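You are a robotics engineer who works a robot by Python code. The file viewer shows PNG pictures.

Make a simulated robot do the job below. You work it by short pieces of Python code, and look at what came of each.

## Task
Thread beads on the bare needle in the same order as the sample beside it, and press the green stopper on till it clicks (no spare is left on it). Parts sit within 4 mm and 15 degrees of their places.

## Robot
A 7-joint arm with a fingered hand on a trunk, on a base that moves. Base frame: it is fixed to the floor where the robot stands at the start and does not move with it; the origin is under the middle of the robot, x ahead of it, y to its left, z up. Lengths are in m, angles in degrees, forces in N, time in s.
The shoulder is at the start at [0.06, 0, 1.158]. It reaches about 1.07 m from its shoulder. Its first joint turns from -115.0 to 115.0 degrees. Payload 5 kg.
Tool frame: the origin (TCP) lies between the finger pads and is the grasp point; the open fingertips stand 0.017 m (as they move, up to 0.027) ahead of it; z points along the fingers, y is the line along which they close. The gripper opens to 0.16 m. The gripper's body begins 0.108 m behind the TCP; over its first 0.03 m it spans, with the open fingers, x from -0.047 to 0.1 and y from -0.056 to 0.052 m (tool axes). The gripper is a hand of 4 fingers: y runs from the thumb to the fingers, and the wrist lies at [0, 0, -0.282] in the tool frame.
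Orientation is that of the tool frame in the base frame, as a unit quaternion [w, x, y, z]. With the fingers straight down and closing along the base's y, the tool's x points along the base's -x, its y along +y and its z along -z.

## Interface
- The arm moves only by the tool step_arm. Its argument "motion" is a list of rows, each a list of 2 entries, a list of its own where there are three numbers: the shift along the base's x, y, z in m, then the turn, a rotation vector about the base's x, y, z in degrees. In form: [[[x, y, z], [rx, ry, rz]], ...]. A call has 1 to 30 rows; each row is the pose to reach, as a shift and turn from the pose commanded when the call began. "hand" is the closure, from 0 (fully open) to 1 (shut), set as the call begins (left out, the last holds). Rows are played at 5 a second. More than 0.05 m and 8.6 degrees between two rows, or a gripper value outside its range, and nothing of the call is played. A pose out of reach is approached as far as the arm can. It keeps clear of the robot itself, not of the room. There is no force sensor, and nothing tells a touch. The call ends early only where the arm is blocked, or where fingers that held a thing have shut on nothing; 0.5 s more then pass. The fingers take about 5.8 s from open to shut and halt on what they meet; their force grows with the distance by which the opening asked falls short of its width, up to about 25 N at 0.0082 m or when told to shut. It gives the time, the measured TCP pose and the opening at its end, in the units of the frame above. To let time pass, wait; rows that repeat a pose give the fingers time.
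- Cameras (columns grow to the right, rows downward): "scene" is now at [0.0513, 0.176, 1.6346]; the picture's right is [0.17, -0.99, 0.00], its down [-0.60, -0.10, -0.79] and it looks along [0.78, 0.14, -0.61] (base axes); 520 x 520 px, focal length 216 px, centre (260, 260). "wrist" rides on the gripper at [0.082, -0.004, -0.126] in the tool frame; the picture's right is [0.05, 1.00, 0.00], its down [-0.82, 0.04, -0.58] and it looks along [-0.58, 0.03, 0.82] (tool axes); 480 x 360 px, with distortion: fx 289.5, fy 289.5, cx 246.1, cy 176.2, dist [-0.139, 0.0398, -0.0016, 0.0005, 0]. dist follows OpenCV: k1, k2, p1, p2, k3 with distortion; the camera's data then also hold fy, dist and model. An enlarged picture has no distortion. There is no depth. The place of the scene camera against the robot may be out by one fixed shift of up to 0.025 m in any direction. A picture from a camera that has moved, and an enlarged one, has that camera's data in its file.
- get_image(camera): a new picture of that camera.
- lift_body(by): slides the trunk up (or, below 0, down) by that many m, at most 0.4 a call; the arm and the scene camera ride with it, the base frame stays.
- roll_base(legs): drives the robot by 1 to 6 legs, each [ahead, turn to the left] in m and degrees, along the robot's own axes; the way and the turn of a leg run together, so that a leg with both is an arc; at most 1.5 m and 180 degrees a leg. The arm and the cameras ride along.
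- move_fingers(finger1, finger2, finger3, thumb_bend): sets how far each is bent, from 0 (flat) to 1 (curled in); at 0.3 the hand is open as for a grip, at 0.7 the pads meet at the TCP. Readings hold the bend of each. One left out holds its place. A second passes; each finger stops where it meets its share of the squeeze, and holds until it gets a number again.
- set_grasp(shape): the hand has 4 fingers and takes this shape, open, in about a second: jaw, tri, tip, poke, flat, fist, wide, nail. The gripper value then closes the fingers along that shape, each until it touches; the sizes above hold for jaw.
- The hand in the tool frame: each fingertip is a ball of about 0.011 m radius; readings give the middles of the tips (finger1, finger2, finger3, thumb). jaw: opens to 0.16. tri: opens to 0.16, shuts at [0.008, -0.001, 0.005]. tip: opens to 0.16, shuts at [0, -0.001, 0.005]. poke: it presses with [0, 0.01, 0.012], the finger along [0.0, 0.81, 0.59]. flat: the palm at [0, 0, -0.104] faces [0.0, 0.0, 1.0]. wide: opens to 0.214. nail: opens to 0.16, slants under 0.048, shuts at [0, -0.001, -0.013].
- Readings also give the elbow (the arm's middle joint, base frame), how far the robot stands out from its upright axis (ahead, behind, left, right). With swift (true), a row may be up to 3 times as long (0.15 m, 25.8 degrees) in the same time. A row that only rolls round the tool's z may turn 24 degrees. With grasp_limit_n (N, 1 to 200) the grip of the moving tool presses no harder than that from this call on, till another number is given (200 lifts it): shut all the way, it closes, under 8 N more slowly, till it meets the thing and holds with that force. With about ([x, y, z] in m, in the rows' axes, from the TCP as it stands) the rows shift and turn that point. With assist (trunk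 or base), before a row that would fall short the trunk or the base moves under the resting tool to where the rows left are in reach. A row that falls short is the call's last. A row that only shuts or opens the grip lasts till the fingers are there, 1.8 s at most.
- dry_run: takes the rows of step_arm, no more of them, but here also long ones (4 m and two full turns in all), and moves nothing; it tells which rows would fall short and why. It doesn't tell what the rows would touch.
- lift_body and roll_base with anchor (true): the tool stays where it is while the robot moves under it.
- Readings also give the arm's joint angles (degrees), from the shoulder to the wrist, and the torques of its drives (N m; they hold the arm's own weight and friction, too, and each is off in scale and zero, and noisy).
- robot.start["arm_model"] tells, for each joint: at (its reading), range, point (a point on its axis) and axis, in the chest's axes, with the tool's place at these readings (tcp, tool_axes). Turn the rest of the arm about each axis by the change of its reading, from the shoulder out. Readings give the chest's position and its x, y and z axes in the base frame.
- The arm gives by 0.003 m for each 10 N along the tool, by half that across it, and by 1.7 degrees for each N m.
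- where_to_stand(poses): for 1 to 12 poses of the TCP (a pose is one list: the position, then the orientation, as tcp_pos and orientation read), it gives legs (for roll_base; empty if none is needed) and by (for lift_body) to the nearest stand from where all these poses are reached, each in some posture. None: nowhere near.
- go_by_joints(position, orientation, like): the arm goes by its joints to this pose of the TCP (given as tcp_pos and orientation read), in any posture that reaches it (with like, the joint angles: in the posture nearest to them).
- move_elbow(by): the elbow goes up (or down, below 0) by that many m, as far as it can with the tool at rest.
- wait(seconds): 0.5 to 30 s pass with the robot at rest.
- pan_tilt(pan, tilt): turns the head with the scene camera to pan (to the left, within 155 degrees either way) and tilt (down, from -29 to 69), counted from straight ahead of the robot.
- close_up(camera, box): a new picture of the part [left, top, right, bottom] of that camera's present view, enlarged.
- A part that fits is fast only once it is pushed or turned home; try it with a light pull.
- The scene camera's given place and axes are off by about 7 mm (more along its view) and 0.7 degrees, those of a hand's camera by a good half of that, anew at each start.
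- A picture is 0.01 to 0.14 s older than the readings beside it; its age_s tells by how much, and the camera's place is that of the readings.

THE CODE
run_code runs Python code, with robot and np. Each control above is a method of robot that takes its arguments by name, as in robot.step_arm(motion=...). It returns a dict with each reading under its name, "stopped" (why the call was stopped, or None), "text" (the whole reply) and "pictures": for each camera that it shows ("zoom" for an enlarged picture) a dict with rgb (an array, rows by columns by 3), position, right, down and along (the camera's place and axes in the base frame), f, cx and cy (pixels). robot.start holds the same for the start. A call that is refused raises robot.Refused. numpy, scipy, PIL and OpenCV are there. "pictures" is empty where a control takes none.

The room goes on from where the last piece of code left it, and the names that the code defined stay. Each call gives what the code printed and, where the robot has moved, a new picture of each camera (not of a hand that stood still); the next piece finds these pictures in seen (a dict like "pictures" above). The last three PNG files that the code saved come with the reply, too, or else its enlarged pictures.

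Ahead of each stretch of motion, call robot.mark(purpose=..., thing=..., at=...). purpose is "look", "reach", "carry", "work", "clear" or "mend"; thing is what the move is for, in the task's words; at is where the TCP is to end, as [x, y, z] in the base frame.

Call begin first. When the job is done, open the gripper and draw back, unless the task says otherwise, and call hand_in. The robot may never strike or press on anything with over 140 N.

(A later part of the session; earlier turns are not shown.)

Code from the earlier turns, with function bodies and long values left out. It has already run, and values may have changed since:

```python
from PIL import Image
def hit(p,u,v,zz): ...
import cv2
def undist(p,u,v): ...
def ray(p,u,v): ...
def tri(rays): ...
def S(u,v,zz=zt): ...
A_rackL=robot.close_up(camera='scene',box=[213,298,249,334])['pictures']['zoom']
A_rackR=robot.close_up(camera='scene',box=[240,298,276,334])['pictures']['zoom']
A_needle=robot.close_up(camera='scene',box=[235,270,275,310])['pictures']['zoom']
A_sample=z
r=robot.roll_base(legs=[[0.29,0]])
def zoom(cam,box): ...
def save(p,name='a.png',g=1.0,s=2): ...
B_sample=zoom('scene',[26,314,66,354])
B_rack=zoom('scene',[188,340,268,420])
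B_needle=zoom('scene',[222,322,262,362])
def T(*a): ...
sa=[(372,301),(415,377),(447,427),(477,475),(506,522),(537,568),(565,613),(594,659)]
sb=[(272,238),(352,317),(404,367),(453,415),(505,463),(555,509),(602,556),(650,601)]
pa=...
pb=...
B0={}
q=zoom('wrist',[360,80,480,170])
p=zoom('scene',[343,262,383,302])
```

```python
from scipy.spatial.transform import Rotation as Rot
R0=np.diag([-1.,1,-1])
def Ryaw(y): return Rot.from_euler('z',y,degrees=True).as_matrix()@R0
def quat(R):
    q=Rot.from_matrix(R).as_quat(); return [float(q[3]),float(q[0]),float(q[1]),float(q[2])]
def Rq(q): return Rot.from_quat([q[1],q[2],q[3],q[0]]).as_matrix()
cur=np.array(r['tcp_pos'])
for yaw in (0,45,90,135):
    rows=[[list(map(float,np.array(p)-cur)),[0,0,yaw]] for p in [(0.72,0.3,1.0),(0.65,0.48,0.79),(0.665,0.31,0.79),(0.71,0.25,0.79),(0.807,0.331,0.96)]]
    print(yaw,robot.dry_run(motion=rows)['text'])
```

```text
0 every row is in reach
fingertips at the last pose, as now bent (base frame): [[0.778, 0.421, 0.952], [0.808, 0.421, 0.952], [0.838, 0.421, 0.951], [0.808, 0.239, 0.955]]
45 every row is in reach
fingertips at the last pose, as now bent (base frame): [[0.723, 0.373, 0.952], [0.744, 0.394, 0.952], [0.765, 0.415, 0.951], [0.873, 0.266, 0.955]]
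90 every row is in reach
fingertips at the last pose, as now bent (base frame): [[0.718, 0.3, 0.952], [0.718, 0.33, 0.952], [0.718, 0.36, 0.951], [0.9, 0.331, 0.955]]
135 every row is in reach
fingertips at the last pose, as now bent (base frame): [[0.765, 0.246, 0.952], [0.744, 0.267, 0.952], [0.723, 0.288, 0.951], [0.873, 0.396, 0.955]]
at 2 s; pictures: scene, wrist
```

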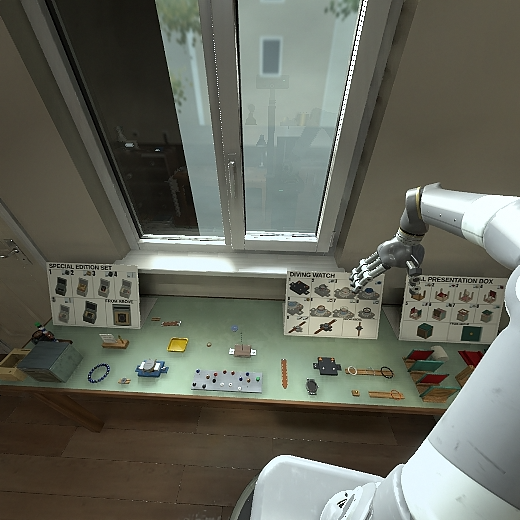

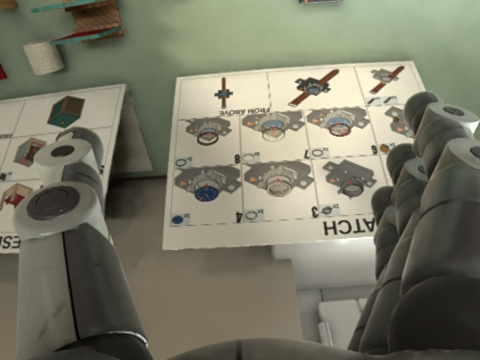

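```python
pins_px=[(150,444),(256,452),(467,461),(573,467),(680,473),(786,478),(117,574),(226,580),(336,585),(665,603),(775,608),(896,549)]
P=np.array([hit(B_rack,u/2,v/2,0.7715) for u,v in pins_px])
idx=[(0,1),(1,1),(3,1),(4,1),(5,1),(6,1),(0,0),(1,0),(2,0),(5,0),(6,0),(7,0.5)]
M=np.array([[i,j,1] for i,j in idx]); co=np.linalg.lstsq(M,P[:,:2],rcond=None)[0]; print(co, np.abs(M@co-P[:,:2]).max())
PINS=np.array([[i,j,1] for i in range(7) for j in (0,1)]+[[7,.5,1]])@co
Bxy={k:hit(B_rack,pb[k][0]/2,pb[k][1]/2,0.7778 if k!='stop' else 0.785)[:2] for k in pb}
def clear(k,yaw,present,B=None,pins=None,gap=0.005):
    B=B or Bxy; pins=PINS if pins is None else pins
    d=Ryaw(yaw)[:2,1]; c=B[k][:2]; cb=cp=1
    for s,rad in ((1,0.011),(-1,0.013)):
        for t in np.linspace(0,gap,4):
            q=c+s*d*(0.007+rad+t)
            for j in present:
                if j!=k: cb=min(cb,np.linalg.norm(q-B[j][:2])-0.007-rad)
            cp=min(cp,np.linalg.norm(pins[:,:2]-q,axis=1).min()-(rad-0.0025))
    return cb*1000,cp*1000
ys=list(range(-30,151,15)); print('      ',' '.join('%7d'%y for y in ys))
for k in sorted(Bxy):
    print('%-6s'%k,' '.join('%3.0f/%3.0f'%clear(k,y,list(Bxy)) for y in ys), 'own pin %.1f'%(1000*np.linalg.norm(PINS-Bxy[k],axis=1).min()))
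im=np.full((420,1200,3),255,np.uint8)
def mp(p): return (int((0.52-p[1])*4000),int((0.74-p[0])*4000))
for p in PINS: cv2.circle(im,mp(p),4,(0,0,0),-1)
for k,p in Bxy.items(): cv2.circle(im,mp(p),28,(200,0,0),2); cv2.putText(im,k,mp(p),0,0.5,(0,0,200))
Image.fromarray(im).save('a.png')
```

```text
[[ 0.004  -0.0317]
 [ 0.0358  0.0048]
 [ 0.6544  0.4715]] 0.0012964090223326896
           -30     -15       0      15      30      45      60      75      90     105     120     135     150
amber1 -13/  1 -15/  4 -11/  4 -11/ -2 -15/ -6 -12/ -3  -5/  2  -6/ -4  -7/ -6  -4/ -2   2/ -3  -4/ -2  -9/  0 own pin 12.7
amber2  -3/  5  -8/ -0 -11/ -5  -9/ -3  -8/  3  -3/  6   1/  2  -5/ -3 -10/ -8 -16/ -7 -17/ -5 -11/ -0  -5/  4 own pin 16.8
black1   1/  8  -5/  6  -7/  4  -5/  2   0/  1   7/  1  10/  2   8/  4   4/  5   5/  8   8/ 10   9/ 10   4/  8 own pin 8.6
black2   4/  4  -1/  0  -3/  1  -1/ -0  -5/  0  -5/  4  -4/  2 -10/  1 -11/  1  -7/  1  -1/  3   6/  5   1/  2 own pin 8.9
black3  -9/  2 -11/ -1  -8/  1  -3/  4  -1/  2  -1/  4  -6/  3 -11/ -1 -17/ -7 -16/ -7 -10/ -1  -6/  2 -13/  4 own pin 12.2
blue1    5/ -1   4/  1   6/  3  11/  6  17/  9  21/ 12  16/ 11  11/  8   8/  5   8/  2  11/ -1  12/ -2   9/ -1 own pin 11.5
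blue2   -5/  1 -11/  4 -15/  5 -11/ -1 -10/ -5 -15/ -2 -12/  3  -6/ -3  -6/ -7  -6/ -3  -2/ -4  -2/ -2  -5/  1 own pin 13.2
blue3   -5/  2  -0/  3   2/  2  -2/ -3  -7/ -2 -11/  3  -9/  9  -4/  7  -8/  4 -14/  3 -15/  1  -9/  1  -3/  2 own pin 8.5
red1     0/  8   2/  2  -4/ -3  -9/ -3 -11/  2  -9/  9  -4/  9  -9/  9 -15/  5 -14/  5  -8/  9  -3/  9   2/  9 own pin 0.4
red2    -2/  1  -8/ -4 -12/ -2 -10/  4  -6/  4  -2/  4   3/  1   8/ -1   6/ -1   6/  0   9/  2   6/  5   0/  4 own pin 10.7
red3    -5/  1  -5/ -4  -8/ -4  -7/  2  -2/  5   4/  3   9/  2   6/  1   3/  1   4/  2   6/  4   1/  6  -2/  4 own pin 8.7
stop     6/ 11   3/  7  -2/  7  -5/  6  -4/  3   0/  1   6/ -0  12/ -0  16/  1  19/  3  13/  6   7/  8   2/  7 own pin 9.9
white1  -4/  9  -7/  2 -12/ -3 -12/ -3  -7/  2  -1/  9   5/  9   5/  6   2/  1   2/  1   5/  6  -1/  9  -7/  9 own pin 0.3
white2  -4/  9  -7/  2  -9/ -3  -9/ -3  -4/  3  -2/  9   1/  9   2/  6  -1/  1   0/  1   4/  5   5/  9  -1/  9 own pin 0.1
white3  -1/  2  -4/  5  -3/  4   1/ -2   2/ -5  -2/ -1  -2/  5  -5/  3 -10/  0 -10/ -2  -5/ -2   1/ -1  -4/  2 own pin 11.7
at 2 s; pictures: a.png
```

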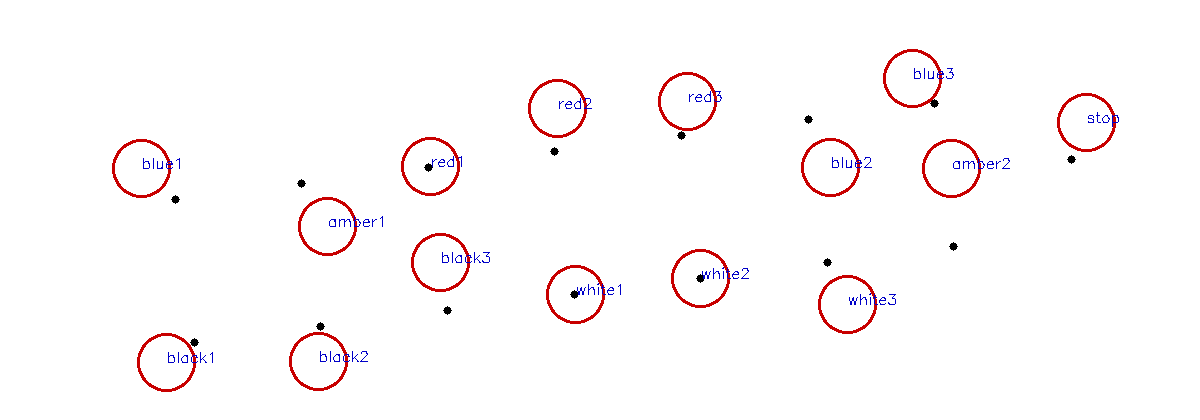

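```python
robot.mark(purpose='look',thing='sample',at=[0.905,-0.137,1.138])
r=robot.lift_body(by=0.2,anchor=True); print(r['text'])
S2=robot.get_image(camera='scene')['pictures']['scene']
def proj(p,X):
    d=np.array(X)-p['position']; zc=d@p['along']; x=d@p['right']/zc; y=d@p['down']/zc
    if 'dist' in p:
        k1,k2,p1,p2,k3=p['dist']; r2=x*x+y*y; s=1+k1*r2+k2*r2**2+k3*r2**3
        x,y=x*s+2*p1*x*y+p2*(r2+2*x*x), y*s+p1*(r2+2*y*y)+2*p2*x*y
    return np.array([p['cx']+p['f']*x,p['cy']+p.get('fy',p['f'])*y]).T
def zoomat(cam,p,X,w):
    u,v=proj(p,X); h=w if cam=='scene' else w*0.75
    W,H=(520,520) if cam=='scene' else (480,360)
    u=np.clip(u,w/2,W-w/2); v=np.clip(v,h/2,H-h/2)
    return zoom(cam,[u-w/2,v-h/2,u+w/2,v+h/2])
C_sample=zoomat('scene',S2,[0.695,1.11,0.85],36); save(C_sample,'a.png',0.6)
C_rack=zoomat('scene',S2,[0.72,0.365,0.78],72); save(C_rack,'b.png')
C_needle=zoomat('scene',S2,[0.808,0.331,0.85],36)
```

```text
t: 5.5
tcp_pos: [0.9051, -0.1373, 1.1356]
orientation: [-0.001, -0.002, 1.0, 0.0]
opening: 0.1602
shape: jaw
bend: [0.3, 0.3, 0.3, 0.3]
fingertips: [[0.0297, 0.0899, 0.0058], [0.0001, 0.0898, 0.0067], [-0.03, 0.09, 0.0064], [0.0002, -0.0924, 0.0044]]
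joint angles: [36.8, 38.4, 30.6, 97.6, -40.1, 59.2, -102.0]
joint torques: [0.36, -23.73, 6.48, -9.08, 0.14, 0.12, 0.03]
elbow: [0.5808, -0.1448, 1.6391]
trunk travel left (down, up): [-0.967, 0.023]
robot x, y, heading: [0.2889, -0.0041, -0.0]
stands out: [0.669, 0.302, 0.345, 0.345]
chest position: [0.2915, -0.0003, 1.3579]
chest axes: [[1.0, 0.0014, -0.0001], [-0.0014, 1.0, 0.0], [0.0001, 0.0, 1.0]]
head pan, tilt: [9.9, 37.5]
at 6 s; pictures: scene, wrist, a.png, b.png
```

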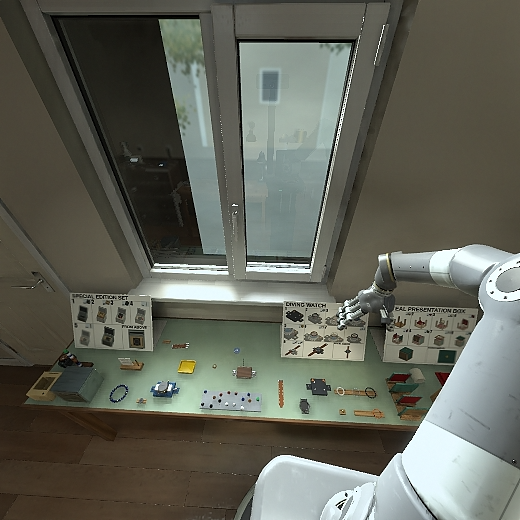

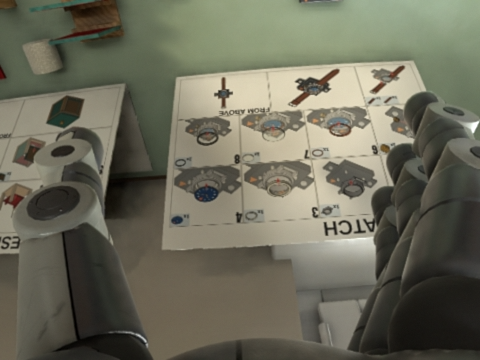

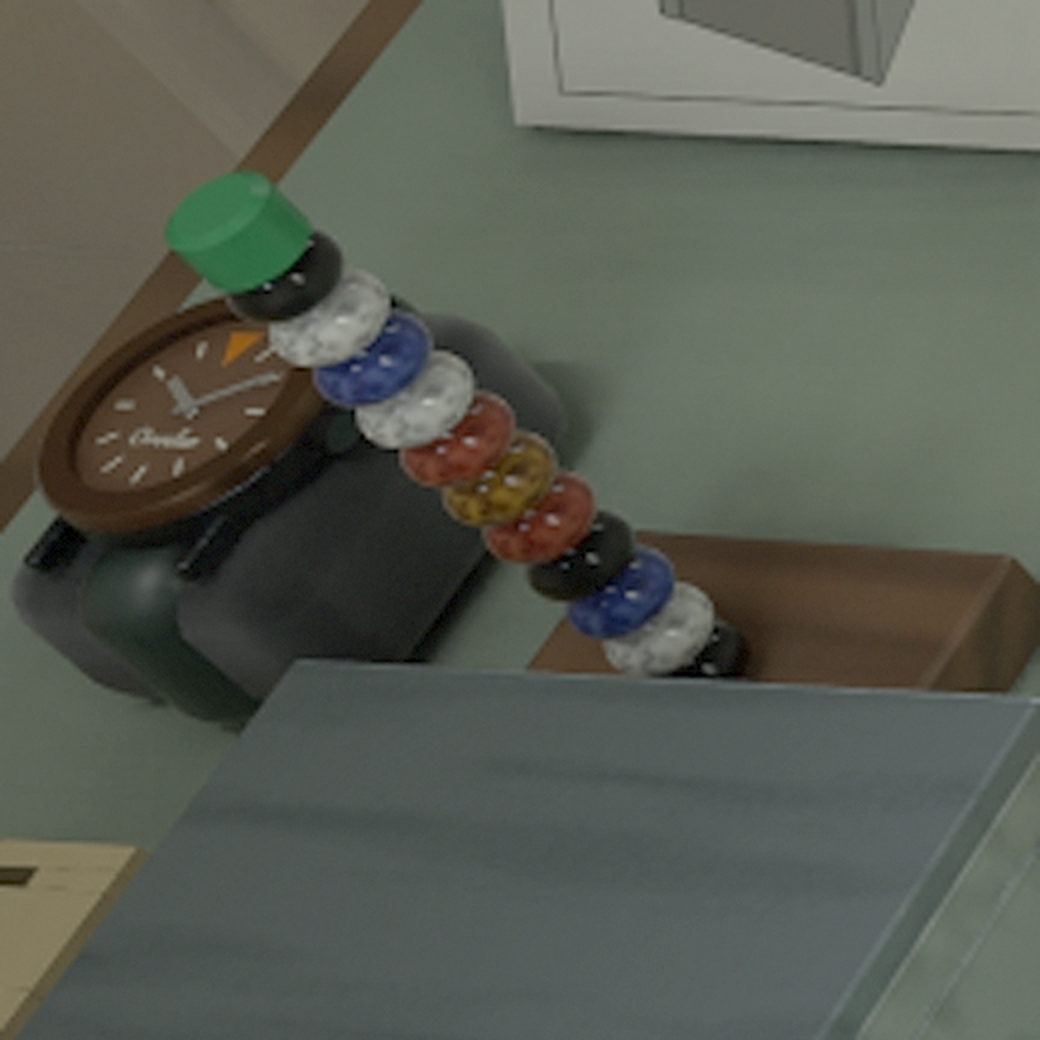

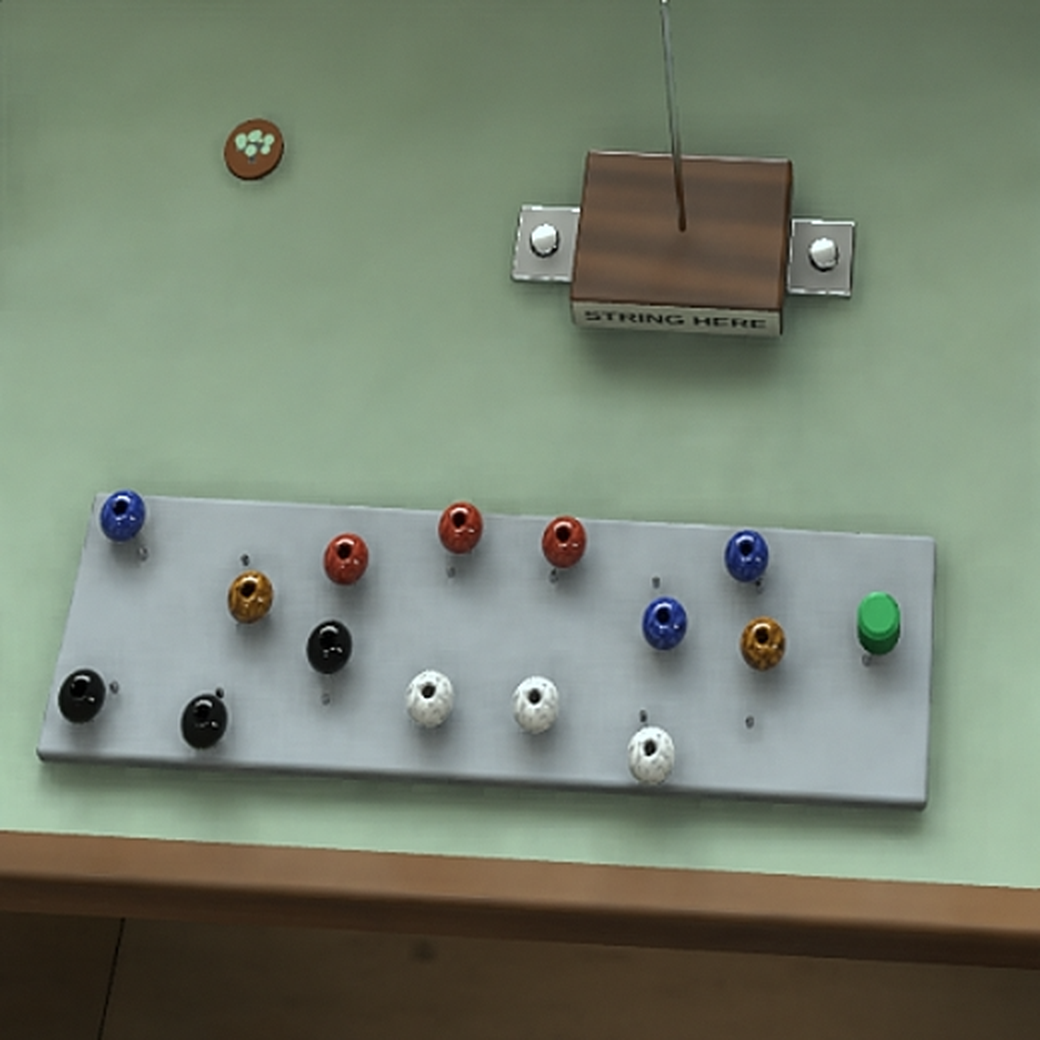

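```python
print('sample block corner',hit(C_sample,1008/2,557/2,0.788),'bead11',hit(C_sample,697/2,660/2,0.7945))
LOG=[]
class St: pass
st=St(); st.pos=np.array(r['tcp_pos']); st.R=Rq(r['orientation']); st.r=r
def brief(r):
    R=Rq(r['orientation']); e=Rot.from_matrix(R@st.R.T).as_rotvec(degrees=True)
    ft=np.array(r['fingertips'])
    print('t',r['t'],'tcp',np.array(r['tcp_pos']),'cmd',st.pos,'rot err',np.round(e,2),'open',r['opening'],'f2',ft[1],'th',ft[3],'stopped',r['stopped'])
def play(Ps,Rs,**kw):
    rows=[[[float(a) for a in p-st.pos],[float(a) for a in Rot.from_matrix(R@st.R.T).as_rotvec(degrees=True)]] for p,R in zip(Ps,Rs)]
    r=robot.step_arm(motion=rows,**kw)
    st.pos=np.array(Ps[-1],float); st.R=Rs[-1]; st.r=r
    LOG.append((st.pos.copy(),st.R.copy(),{k:v for k,v in r.items() if k!='pictures'},kw))
    brief(r)
    if r['stopped']: print(r['text'])
    return r
def bez(C,t):
    C=[np.array(c,float) for c in C]
    while len(C)>1: C=[a*(1-t)+b*t for a,b in zip(C[:-1],C[1:])]
    return C[0]
def plan(to,R=None,via=(),step=0.035,n=None):
    R=st.R if R is None else (Ryaw(R) if np.isscalar(R) else R)
    C=[st.pos]+list(via)+[to]; ts=np.linspace(0,1,200); Q=np.array([bez(C,t) for t in ts])
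    s=np.r_[0,np.cumsum(np.linalg.norm(np.diff(Q,axis=0),axis=1))]; L=max(s[-1],1e-9)
    rv=Rot.from_matrix(R@st.R.T).as_rotvec()
    if n is None: n=int(max(2,np.ceil(1.5*L/step),np.ceil(1.5*np.degrees(np.linalg.norm(rv))/8)))
    u=np.arange(1,n+1)/n; u=u*u*(3-2*u)
    Ps=[np.array([np.interp(a*L,s,Q[:,i]) for i in range(3)]) for a in u]; Ps[-1]=np.array(to,float)
    return Ps,[Rot.from_rotvec(rv*a).as_matrix()@st.R for a in u]
def go(to,R=None,via=(),step=0.035,n=None,**kw): return play(*plan(to,R,via,step,n),**kw)
robot.mark(purpose='reach',thing='black bead',at=[0.649,0.478,0.79])
r=robot.set_grasp(shape='tip'); print(r['text'])
r=go([0.77,0.22,1.02],50,hand=0.4,step=0.045); print(r['text'])
```

```text
sample block corner [0.7257 1.0816 0.788 ] bead11 [0.699  1.1135 0.7945]
t: 6.4
tcp_pos: [0.9061, -0.1379, 1.1363]
orientation: [-0.001, -0.002, 1.0, 0.0]
opening: 0.1602
shape: tip
bend: [0.03, 0.3, 0.03, 0.26]
fingertips: [[0.0308, 0.1232, -0.0133], [0.0001, 0.0898, 0.0067], [-0.0303, 0.1226, -0.0131], [-0.0003, -0.0939, 0.0039]]
joint angles: [36.9, 38.4, 30.6, 97.6, -40.0, 59.3, -102.0]
joint torques: [-0.3, -23.13, 6.16, -9.15, 0.08, 0.04, 0.02]
elbow: [0.5772, -0.1419, 1.6399]
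trunk travel left (down, up): [-0.967, 0.023]
robot x, y, heading: [0.2889, -0.0041, -0.0]
stands out: [0.669, 0.302, 0.345, 0.345]
chest position: [0.2915, -0.0003, 1.3578]
chest axes: [[1.0, 0.0014, -0.0001], [-0.0014, 1.0, 0.0], [0.0001, 0.0, 1.0]]
head pan, tilt: [9.9, 37.5]
t 9.6 tcp [0.7712 0.2193 1.0205] cmd [0.77 0.22 1.02] rot err [0.1  0.05 0.05] open 0.0969 f2 [-0.0003  0.0587  0.0054] th [ 0.    -0.06   0.005] stopped None
t: 9.6
tcp_pos: [0.7712, 0.2193, 1.0205]
orientation: [0.0, -0.423, 0.906, 0.001]
opening: 0.0969
shape: tip
bend: [0.01, 0.46, 0.01, 0.45]
fingertips: [[0.0303, 0.1248, -0.0148], [-0.0003, 0.0587, 0.0054], [-0.0301, 0.1252, -0.0151], [0.0, -0.06, 0.005]]
joint angles: [1.3, 43.3, 33.9, 117.1, -54.4, 38.2, -85.5]
joint torques: [0.31, -20.55, 7.55, -5.61, 0.17, -0.12, 0.01]
elbow: [0.6428, 0.0146, 1.6177]
joints allow a turn about the tool's z of: [360.0, -90.0]
trunk travel left (down, up): [-0.967, 0.023]
robot x, y, heading: [0.2889, -0.0041, -0.0]
stands out: [0.561, 0.302, 0.345, 0.345]
chest position: [0.2915, -0.0002, 1.3578]
chest axes: [[1.0, 0.0014, -0.0001], [-0.0014, 1.0, -0.0001], [0.0001, 0.0001, 1.0]]
head pan, tilt: [9.9, 37.5]
at 10 s; pictures: scene, wrist
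```

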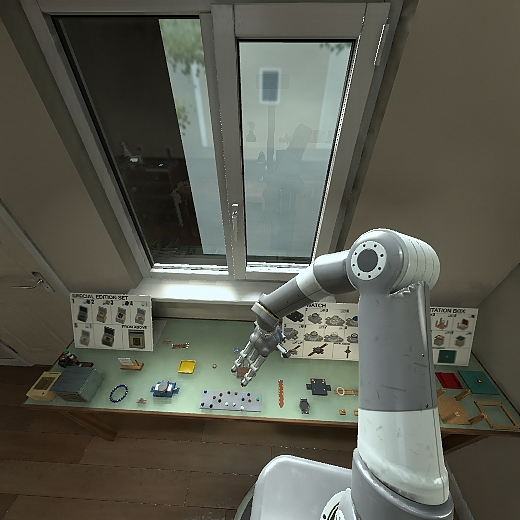

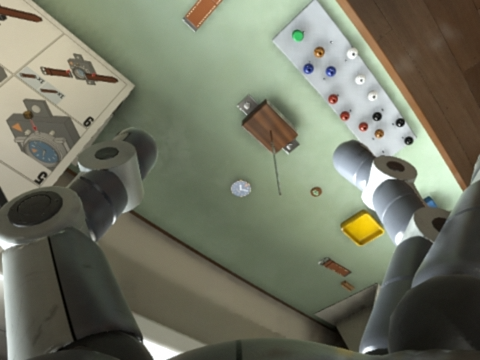

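```python
from scipy import ndimage as ndi, optimize as opt
def basis(d):
    d=d/np.linalg.norm(d); a=np.cross(d,[0,0,1.]); a/=np.linalg.norm(a); b=np.cross(a,d); return d,a,b   # a = right, b = up
def samp(p,D,img=None):
    uv=proj(p,p['position']+D.reshape(-1,3)); img=p['rgb'] if img is None else img
    return np.stack([ndi.map_coordinates(img[...,c].astype(float),[uv[:,1]-0.5,uv[:,0]-0.5],order=1,mode='nearest') for c in range(3)],-1).reshape(D.shape)
def upright(p,d,half,n=240):
    d,a,b=basis(d); g=((np.arange(n)+0.5)/n*2-1)*half
    D=d+a*g[None,:,None]-b*g[:,None,None]
    q={'position':p['position'],'along':d,'right':a,'down':-b,'f':n/2/half,'cx':n/2,'cy':n/2}
    q['rgb']=np.clip(samp(p,D),0,255).astype(np.uint8); return q
def fit_circle(q,rad,search=40,mask=None,rs=(0.94,0.97,1,1.03,1.06),fixr=False):
    img=(q['rgb']/255.)**0.7*255; n=img.shape[0]
    gx=ndi.gaussian_filter(img,(1.3,1.3,0),order=(0,1,0)); gy=ndi.gaussian_filter(img,(1.3,1.3,0),order=(1,0,0))
    th=np.arange(0,360,3.); 
    if mask is not None: th=th[mask(th)]
    c,s=np.cos(np.radians(th)),-np.sin(np.radians(th))
    g=np.arange(-search,search+1,1.0); X,Y=np.meshgrid(g+n/2,g+n/2); best=(-1,)
    for k in rs:
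        u=np.clip((X[...,None]+rad*k*c).astype(int),0,n-1); v=np.clip((Y[...,None]+rad*k*s).astype(int),0,n-1)
        m=np.linalg.norm(gx[v,u]*c[:,None]+gy[v,u]*s[:,None],axis=-1); sc=np.sqrt(np.minimum(m,25)).mean(-1)
        i=np.unravel_index(sc.argmax(),sc.shape)
        if sc[i]>best[0]: best=(sc[i],X[i],Y[i],rad*k)
    x=np.array(best[1:])
    for w in (4,2.5):
        rr=x[2]+np.arange(-w,w+.01,0.1); u=x[0]+rr[None]*c[:,None]; v=x[1]+rr[None]*s[:,None]
        m=np.sqrt(sum((ndi.map_coordinates(gx[...,j],[v-.5,u-.5],order=3)*c[:,None]+ndi.map_coordinates(gy[...,j],[v-.5,u-.5],order=3)*s[:,None])**2 for j in range(3)))
        i=m.argmax(1); ok=(i>0)&(i<len(rr)-1)&(m.max(1)>3); ar=np.arange(len(th))
        E=np.c_[u[ar,i],v[ar,i]][ok]
        x=opt.least_squares(lambda x:np.hypot(E[:,0]-x[0],E[:,1]-x[1])-(rad if fixr else x[2]),x,loss='cauchy',f_scale=0.4).x
        if fixr: x[2]=rad
    res=np.hypot(E[:,0]-x[0],E[:,1]-x[1])-x[2]
    return x,E,np.median(np.abs(res))
RB=0.007
def meas_bead(p,X,search=40,mask=None,**kw):
    d=np.array(X)-p['position']; ang=RB/np.linalg.norm(d); q=upright(p,d,ang*2.2,264)
    x,E,e=fit_circle(q,60,search,mask,**kw)
    o,dd=ray(q,x[0],x[1]); a=np.arctan(x[2]/q['f'])
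    vis=q['rgb'].copy()
    for u,v in E: vis[int(np.clip(v,0,263)),int(np.clip(u,0,263))]=(255,0,255)
    return dd,a,e,vis
def sheet(vs,name='a.png',cols=5,s=1,g=1):
    vs=list(vs)
    while len(vs)%cols: vs.append(np.zeros_like(vs[0]))
    save(np.vstack([np.hstack(vs[i:i+cols]) for i in range(0,len(vs),cols)]),name,g,s)
VIEWS=[]
def newview():
    w=robot.get_image(camera='wrist')['pictures']['wrist']
    V={'w':w,'r':{k:v for k,v in st.r.items() if k!='pictures'},'cmd':st.pos.copy(),'Rcmd':st.R.copy(),'z':{},'obs':{},'ang':{}}; VIEWS.append(V); return V
V=newview(); w=V['w']
for k,uv in {'white3':(352,53),'blue3':(309,69),'black1':(408,140),'black2':(401,122),'red3':(333,100)}.items(): print(k,hit(w,*uv,0.7778)[:2]-Bxy[k])
V['z']['needle']=zoom('wrist',[200,85,355,201]); save(V['z']['needle'],'a.png',1,2.5)
V['z']['rack']=zoom('wrist',[280,20,380,95]); save(V['z']['rack'],'b.png',1,2.5)
print({a:b for a,b in V['z']['rack'].items() if a!='rgb'},{a:b for a,b in w.items() if a!='rgb'})
```

```text
white3 [-0.0034 -0.0138]
blue3 [-0.006  -0.0118]
black1 [-0.0046 -0.0212]
black2 [-0.0062 -0.0184]
red3 [-0.0054 -0.0134]
{'position': array([0.7203, 0.1558, 1.1452]), 'right': array([-0.7982,  0.6023,  0.0014]), 'down': array([0.4919, 0.6506, 0.5787]), 'along': array([ 0.3476,  0.4626, -0.8156]), 'f': 1225.7, 'cx': -135.4, 'cy': 705.8, 'age_s': 0.022} {'position': array([0.7203, 0.1558, 1.1452]), 'right': array([-0.7982,  0.6023,  0.0014]), 'down': array([0.4919, 0.6506, 0.5787]), 'along': array([ 0.3476,  0.4626, -0.8156]), 'f': 289.5, 'cx': 246.1, 'cy': 176.2, 'fy': 289.5, 'dist': array([-0.139 ,  0.0398, -0.0016,  0.0005,  0.    ]), 'model': 'radial', 'age_s': 0.022}
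at 10 s; pictures: a.png, b.png
```

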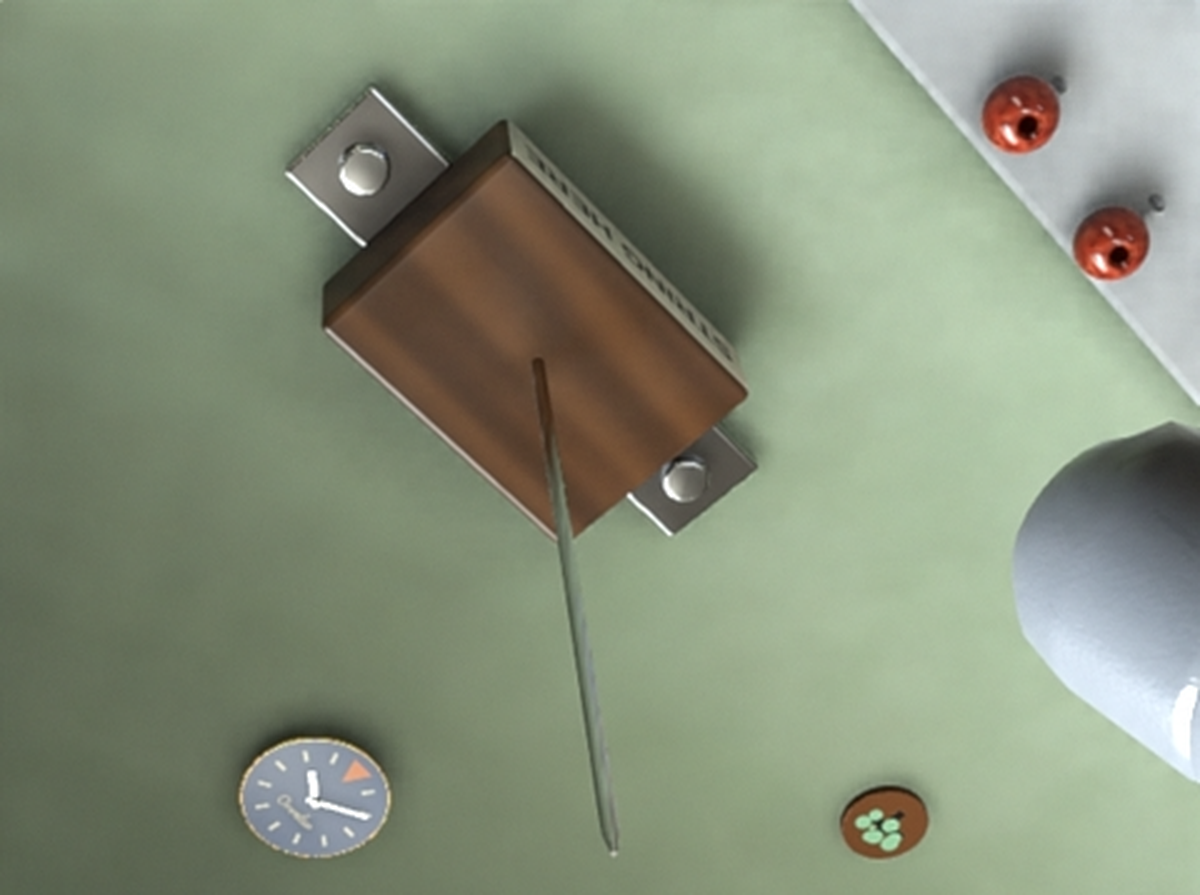

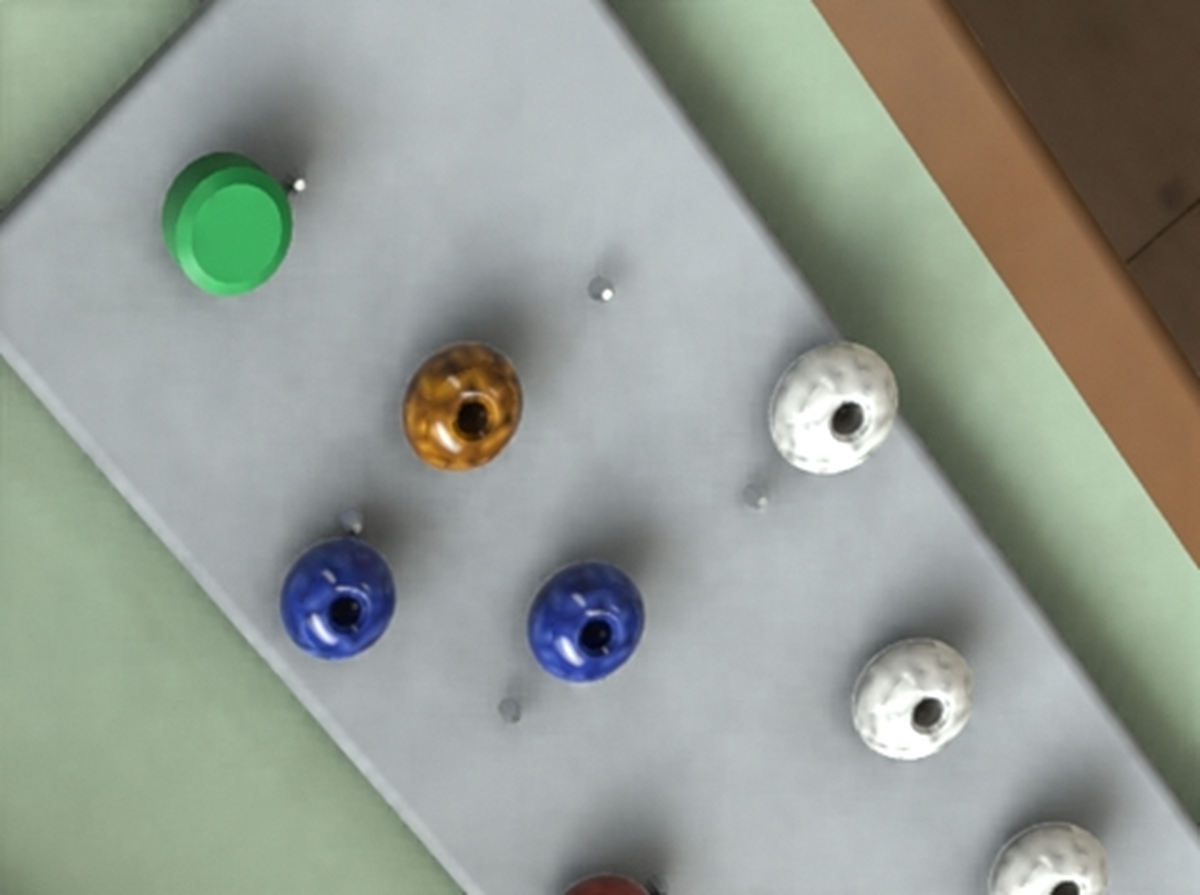

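```python
uvs={'white3':(352,53),'blue3':(309,69),'black1':(408,140),'black2':(401,122),'red3':(333,100)}
off,_=tri([(ray(w,*uv)[0]-np.r_[Bxy[k],0],ray(w,*uv)[1]) for k,uv in uvs.items()]); print(off,_)
X={k:np.r_[Bxy[k],0]+off for k in Bxy}
sh=off-[0,0,0.7778]
X['stop']=X['stop']+[0,0,0.0075]
X['tip']=np.array([0.8068,0.3308,0.9351])+sh; X['foot']=np.array([0.8096,0.3325,0.7846])+sh
BEADS=[k for k in sorted(Bxy) if k!='stop']
def inview(w,P,m=12):
    d=P-w['position']
    if d@w['along']<0.55*np.linalg.norm(d): return False
    u,v=proj(w,P); return m<u<480-m and m<v<360-m
def meas_beads(V,keys,search=40):
    w=V['w']; vs=[]
    for k in keys:
        dist=np.linalg.norm(X[k]-w['position']); px=290*RB/dist*1.3
        if not inview(w,X[k],px+2): continue
        p=zoomat('wrist',w,X[k],max(72,px*5)); V['z'][k]=p
        d,a,e,vis=meas_bead(p,X[k],search)
        V['obs'][k]=d; V['ang'][k]=a
        print(k,'r %.3f'%(1000*np.sin(a)*dist),'e %.2f'%e,'off',np.round(1000*(w['position']+d*(X[k][2]-w['position'][2])/d[2]-X[k])[:2],2))
        cv2.putText(vis,k,(4,16),0,0.5,(255,255,0)); vs.append(vis)
    return vs
vs=meas_beads(V,BEADS); sheet(vs)
p=V['z']['needle']
def along(p,u,v,dist=0.3): o,d=ray(p,u,v); return o+d*dist
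def grid(q,lab=''):
    im=q['rgb'].copy(); n=im.shape[0]
    for t in range(0,n,20):
        L=10 if t%100==0 else 4
        im[:L,t]=255; im[t,:L]=255
    c=n//2
    for a in list(range(-60,-25))+list(range(25,60)): im[c,c+a]=(255,0,0); im[c+a,c]=(255,0,0)
    cv2.putText(im,lab,(14,26),0,0.5,(255,255,0)); return im
vs=[]; V['q']={}
for k,(u,v,dist) in {'tip':(614,855,.27),'foot':(538,362,.42),'dial':(314,799,.47),'disc':(884,823,.46),'screwR':(364,169,.41),'screwL':(685,480,.44)}.items():
    Q=along(p,u/2.5,v/2.5,dist); z=zoomat('wrist',w,Q,72); V['z'][k]=z; q=upright(z,Q-w['position'],(0.006 if k=='tip' else 0.012)/dist,400); V['q'][k]=q; vs.append(grid(q,k))
V['z']['stop']=zoomat('wrist',w,X['stop'],72)
sheet(vs,'b.png',3)
```

```text
[-0.007  -0.0074  0.7628] [np.float64(0.0012716769241737985), np.float64(0.0010472037198754737), np.float64(0.001421069011523939), np.float64(0.00228085135731077), np.float64(0.001726876276396427)]
amber1 r 6.733 e 0.33 off [-0.88  0.74]
amber2 r 6.736 e 0.30 off [ 1.42 -0.33]
black1 r 6.748 e 0.19 off [-1.37  0.61]
black2 r 6.730 e 0.29 off [-1.03  0.36]
black3 r 6.729 e 0.20 off [-0.38  0.53]
blue1 r 7.775 e 0.60 off [4.9  1.06]
blue2 r 6.757 e 0.25 off [0.9  0.14]
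blue3 r 6.742 e 0.21 off [1.21 0.02]
red1 r 6.735 e 0.27 off [-0.4   0.79]
red2 r 6.748 e 0.21 off [0.16 0.53]
red3 r 6.743 e 0.21 off [0.34 0.35]
white1 r 7.033 e 0.23 off [0.47 0.25]
white2 r 7.015 e 0.25 off [ 0.65 -0.05]
white3 r 7.027 e 0.29 off [ 0.94 -0.27]
at 10 s; pictures: a.png, b.png
```

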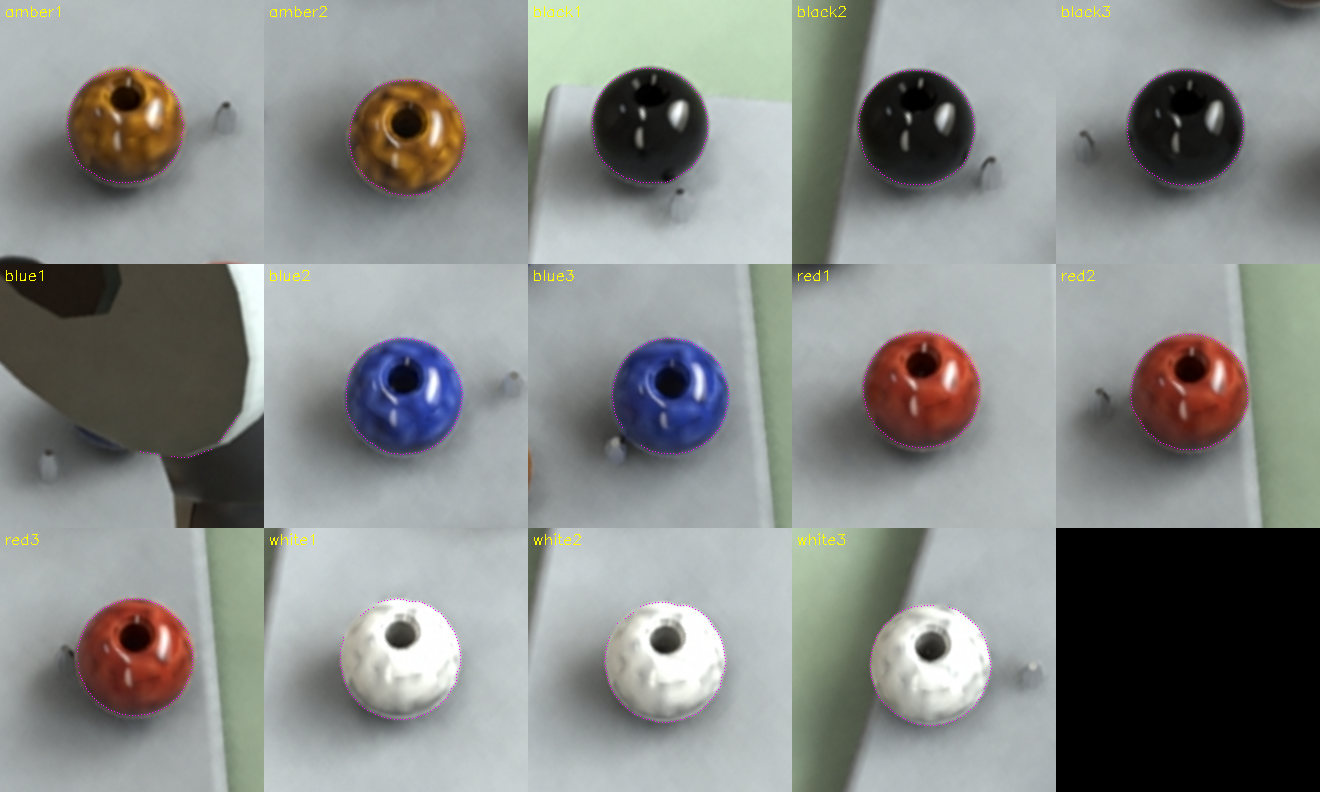

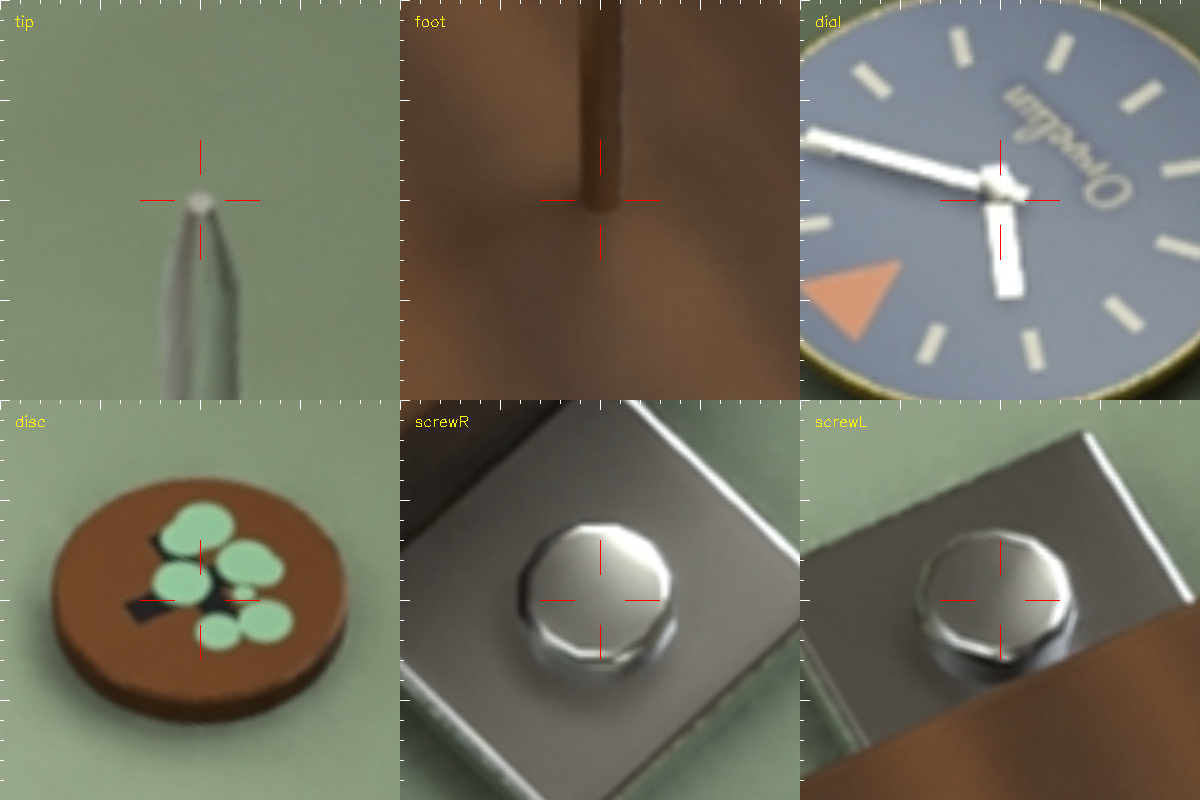

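```python
for k,uv in {'tip':(200,202),'foot':(200.5,195),'dial':(102,262),'disc':(243,193),'screwR':(201,191),'screwL':(198,194)}.items():
    V['obs'][k]=ray(V['q'][k],*uv)[1]
for k,zz in {'dial':0.757,'disc':0.752,'screwR':0.757,'screwL':0.757}.items(): X[k]=w['position']+V['obs'][k]*(zz-w['position'][2])/V['obs'][k][2]
del V['obs']['blue1'],V['ang']['blue1'],V['z']['blue1']
V['z']['f2']=zoom('wrist',[315,125,395,185]); V['z']['th']=zoom('wrist',[95,115,175,175])
r=go([0.695,0.345,0.93],60,hand=0.84); print(r['fingertips'])
```

```text
t 11.7 tcp [0.6967 0.3453 0.9312] cmd [0.695 0.345 0.93 ] rot err [-0.2  -0.11 -0.25] open 0.0253 f2 [0.0003 0.0227 0.0061] th [-0.0003 -0.0239  0.0037] stopped None
[[0.0304, 0.1218, -0.0123], [0.0003, 0.0227, 0.0061], [-0.0297, 0.1223, -0.012], [-0.0003, -0.0239, 0.0037]]
at 12 s; pictures: scene, wrist, 061_zoom.png, 062_zoom.png
```

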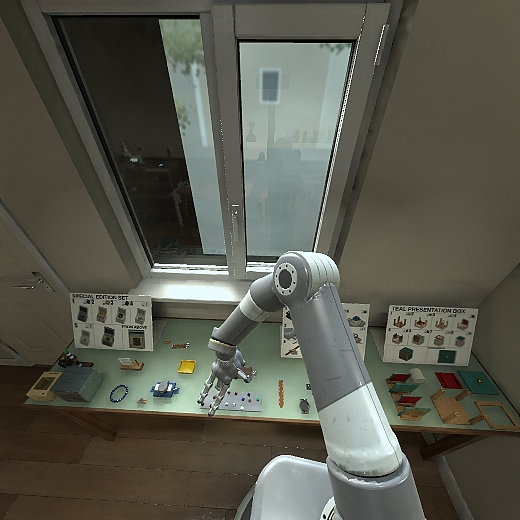

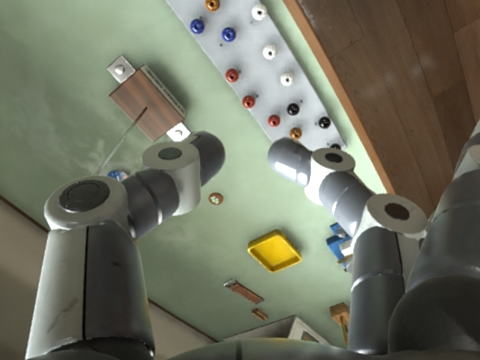

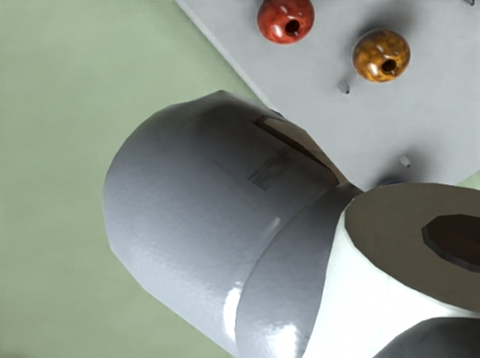

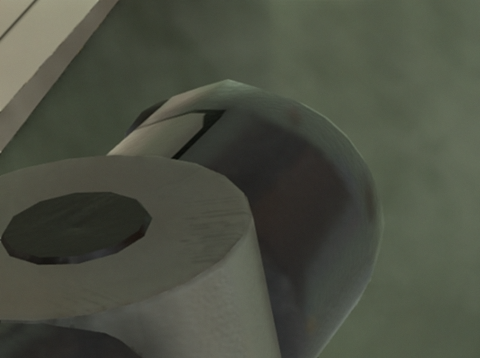

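```python
def fit_circle(q,rad,search=40,mask=None,rs=(0.94,0.97,1,1.03,1.06),fixr=False):
    img=(q['rgb']/255.)**0.7*255; n=img.shape[0]
    gx=ndi.gaussian_filter(img,(1.3,1.3,0),order=(0,1,0)); gy=ndi.gaussian_filter(img,(1.3,1.3,0),order=(1,0,0))
    th=np.arange(0,360,3.); 
    if mask is not None: th=th[mask(th)]
    c,s=np.cos(np.radians(th)),-np.sin(np.radians(th))
    g=np.arange(-search,search+1,1.0); X,Y=np.meshgrid(g+n/2,g+n/2); best=(-1,)
    for k in rs:
        u=np.clip((X[...,None]+rad*k*c).astype(int),0,n-1); v=np.clip((Y[...,None]+rad*k*s).astype(int),0,n-1)
        m=np.linalg.norm(gx[v,u]*c[:,None]+gy[v,u]*s[:,None],axis=-1); sc=np.sqrt(np.minimum(m,25)).mean(-1)
        i=np.unravel_index(sc.argmax(),sc.shape)
        if sc[i]>best[0]: best=(sc[i],X[i],Y[i],rad*k)
    x=np.array(best[1:])
    img=(q['rgb']/255.)**2.2*255
    gx=ndi.gaussian_filter(img,(1.,1.,0),order=(0,1,0)); gy=ndi.gaussian_filter(img,(1.,1.,0),order=(1,0,0))
    for w in (4,2.5):
        rr=x[2]+np.arange(-w,w+.01,0.05); u=x[0]+rr[None]*c[:,None]; v=x[1]+rr[None]*s[:,None]
        m=np.sqrt(sum((ndi.map_coordinates(gx[...,j],[v-.5,u-.5],order=3)*c[:,None]+ndi.map_coordinates(gy[...,j],[v-.5,u-.5],order=3)*s[:,None])**2 for j in range(3)))
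        i=m.argmax(1); ok=(i>0)&(i<len(rr)-1)&(m.max(1)>2); ar=np.arange(len(th))
        E=np.c_[u[ar,i],v[ar,i]][ok]
        if len(E)<5: return x,E,9
        x=opt.least_squares(lambda x:np.hypot(E[:,0]-x[0],E[:,1]-x[1])-(rad if fixr else x[2]),x,loss='cauchy',f_scale=0.4).x
        if fixr: x[2]=rad
    res=np.hypot(E[:,0]-x[0],E[:,1]-x[1])-x[2]
    return x,E,np.median(np.r_[np.abs(res),np.full(len(th)-len(E),3.)])
V0=VIEWS[0]
for k in BEADS:
    if k in V0['z']:
        d,a,e,vis=meas_bead(V0['z'][k],X[k]); V0['obs'][k]=d; V0['ang'][k]=a; print(k,round(1000*np.sin(a)*np.linalg.norm(X[k]-V0['w']['position']),3),round(e,2),end='; ')
print()
V=newview(); w=V['w']
vs=meas_beads(V,[k for k in BEADS if k not in('blue1','black1')]); sheet(vs)
def feats(V,keys,name='b.png'):
    w=V['w']; vs=[]; V.setdefault('q',{})
    for k in keys:
        Q=X[k]; dist=np.linalg.norm(Q-w['position']); z=zoomat('wrist',w,Q,72); V['z'][k]=z
        q=upright(z,Q-w['position'],(0.006 if k=='tip' else 0.012)/dist,400); V['q'][k]=q; vs.append(grid(q,k))
    sheet(vs,name,min(3,len(vs)))
feats(V,['foot','disc','screwR','screwL','dial'])
V['z']['tips']=zoom('wrist',[175,105,325,217])
p=zoomat('scene',seen['scene'],st.pos+[0,0,0.06],80)
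save(np.hstack([np.pad(V['z']['tips']['rgb'],((0,520-V['z']['tips']['rgb'].shape[0]),(0,0),(0,0))),p['rgb']]),'c.png',0.8,1.6)
```

```text
amber1 6.819 0.19; amber2 6.804 0.27; black1 6.868 0.15; black2 6.848 0.2; black3 6.85 0.2; blue2 6.818 0.2; blue3 6.809 0.26; red1 6.827 0.29; red2 6.825 0.25; red3 6.818 0.25; white1 7.007 0.28; white2 6.995 0.3; white3 7.005 0.28; 
amber1 r 6.847 e 0.35 off [-0.36 -1.26]
black2 r 6.844 e 0.21 off [-0.47 -1.55]
black3 r 6.843 e 0.20 off [ 0.13 -1.39]
blue2 r 6.803 e 0.18 off [ 1.21 -1.45]
blue3 r 6.794 e 0.22 off [ 1.37 -1.37]
red1 r 6.846 e 0.32 off [-0.04 -1.12]
red2 r 6.822 e 0.30 off [ 0.45 -1.35]
red3 r 6.819 e 0.26 off [ 0.67 -1.34]
white1 r 6.958 e 0.24 off [ 0.86 -1.42]
white2 r 6.956 e 0.17 off [ 1.02 -1.6 ]
white3 r 6.945 e 0.19 off [ 1.32 -1.66]
at 12 s; pictures: a.png, b.png, c.png
```

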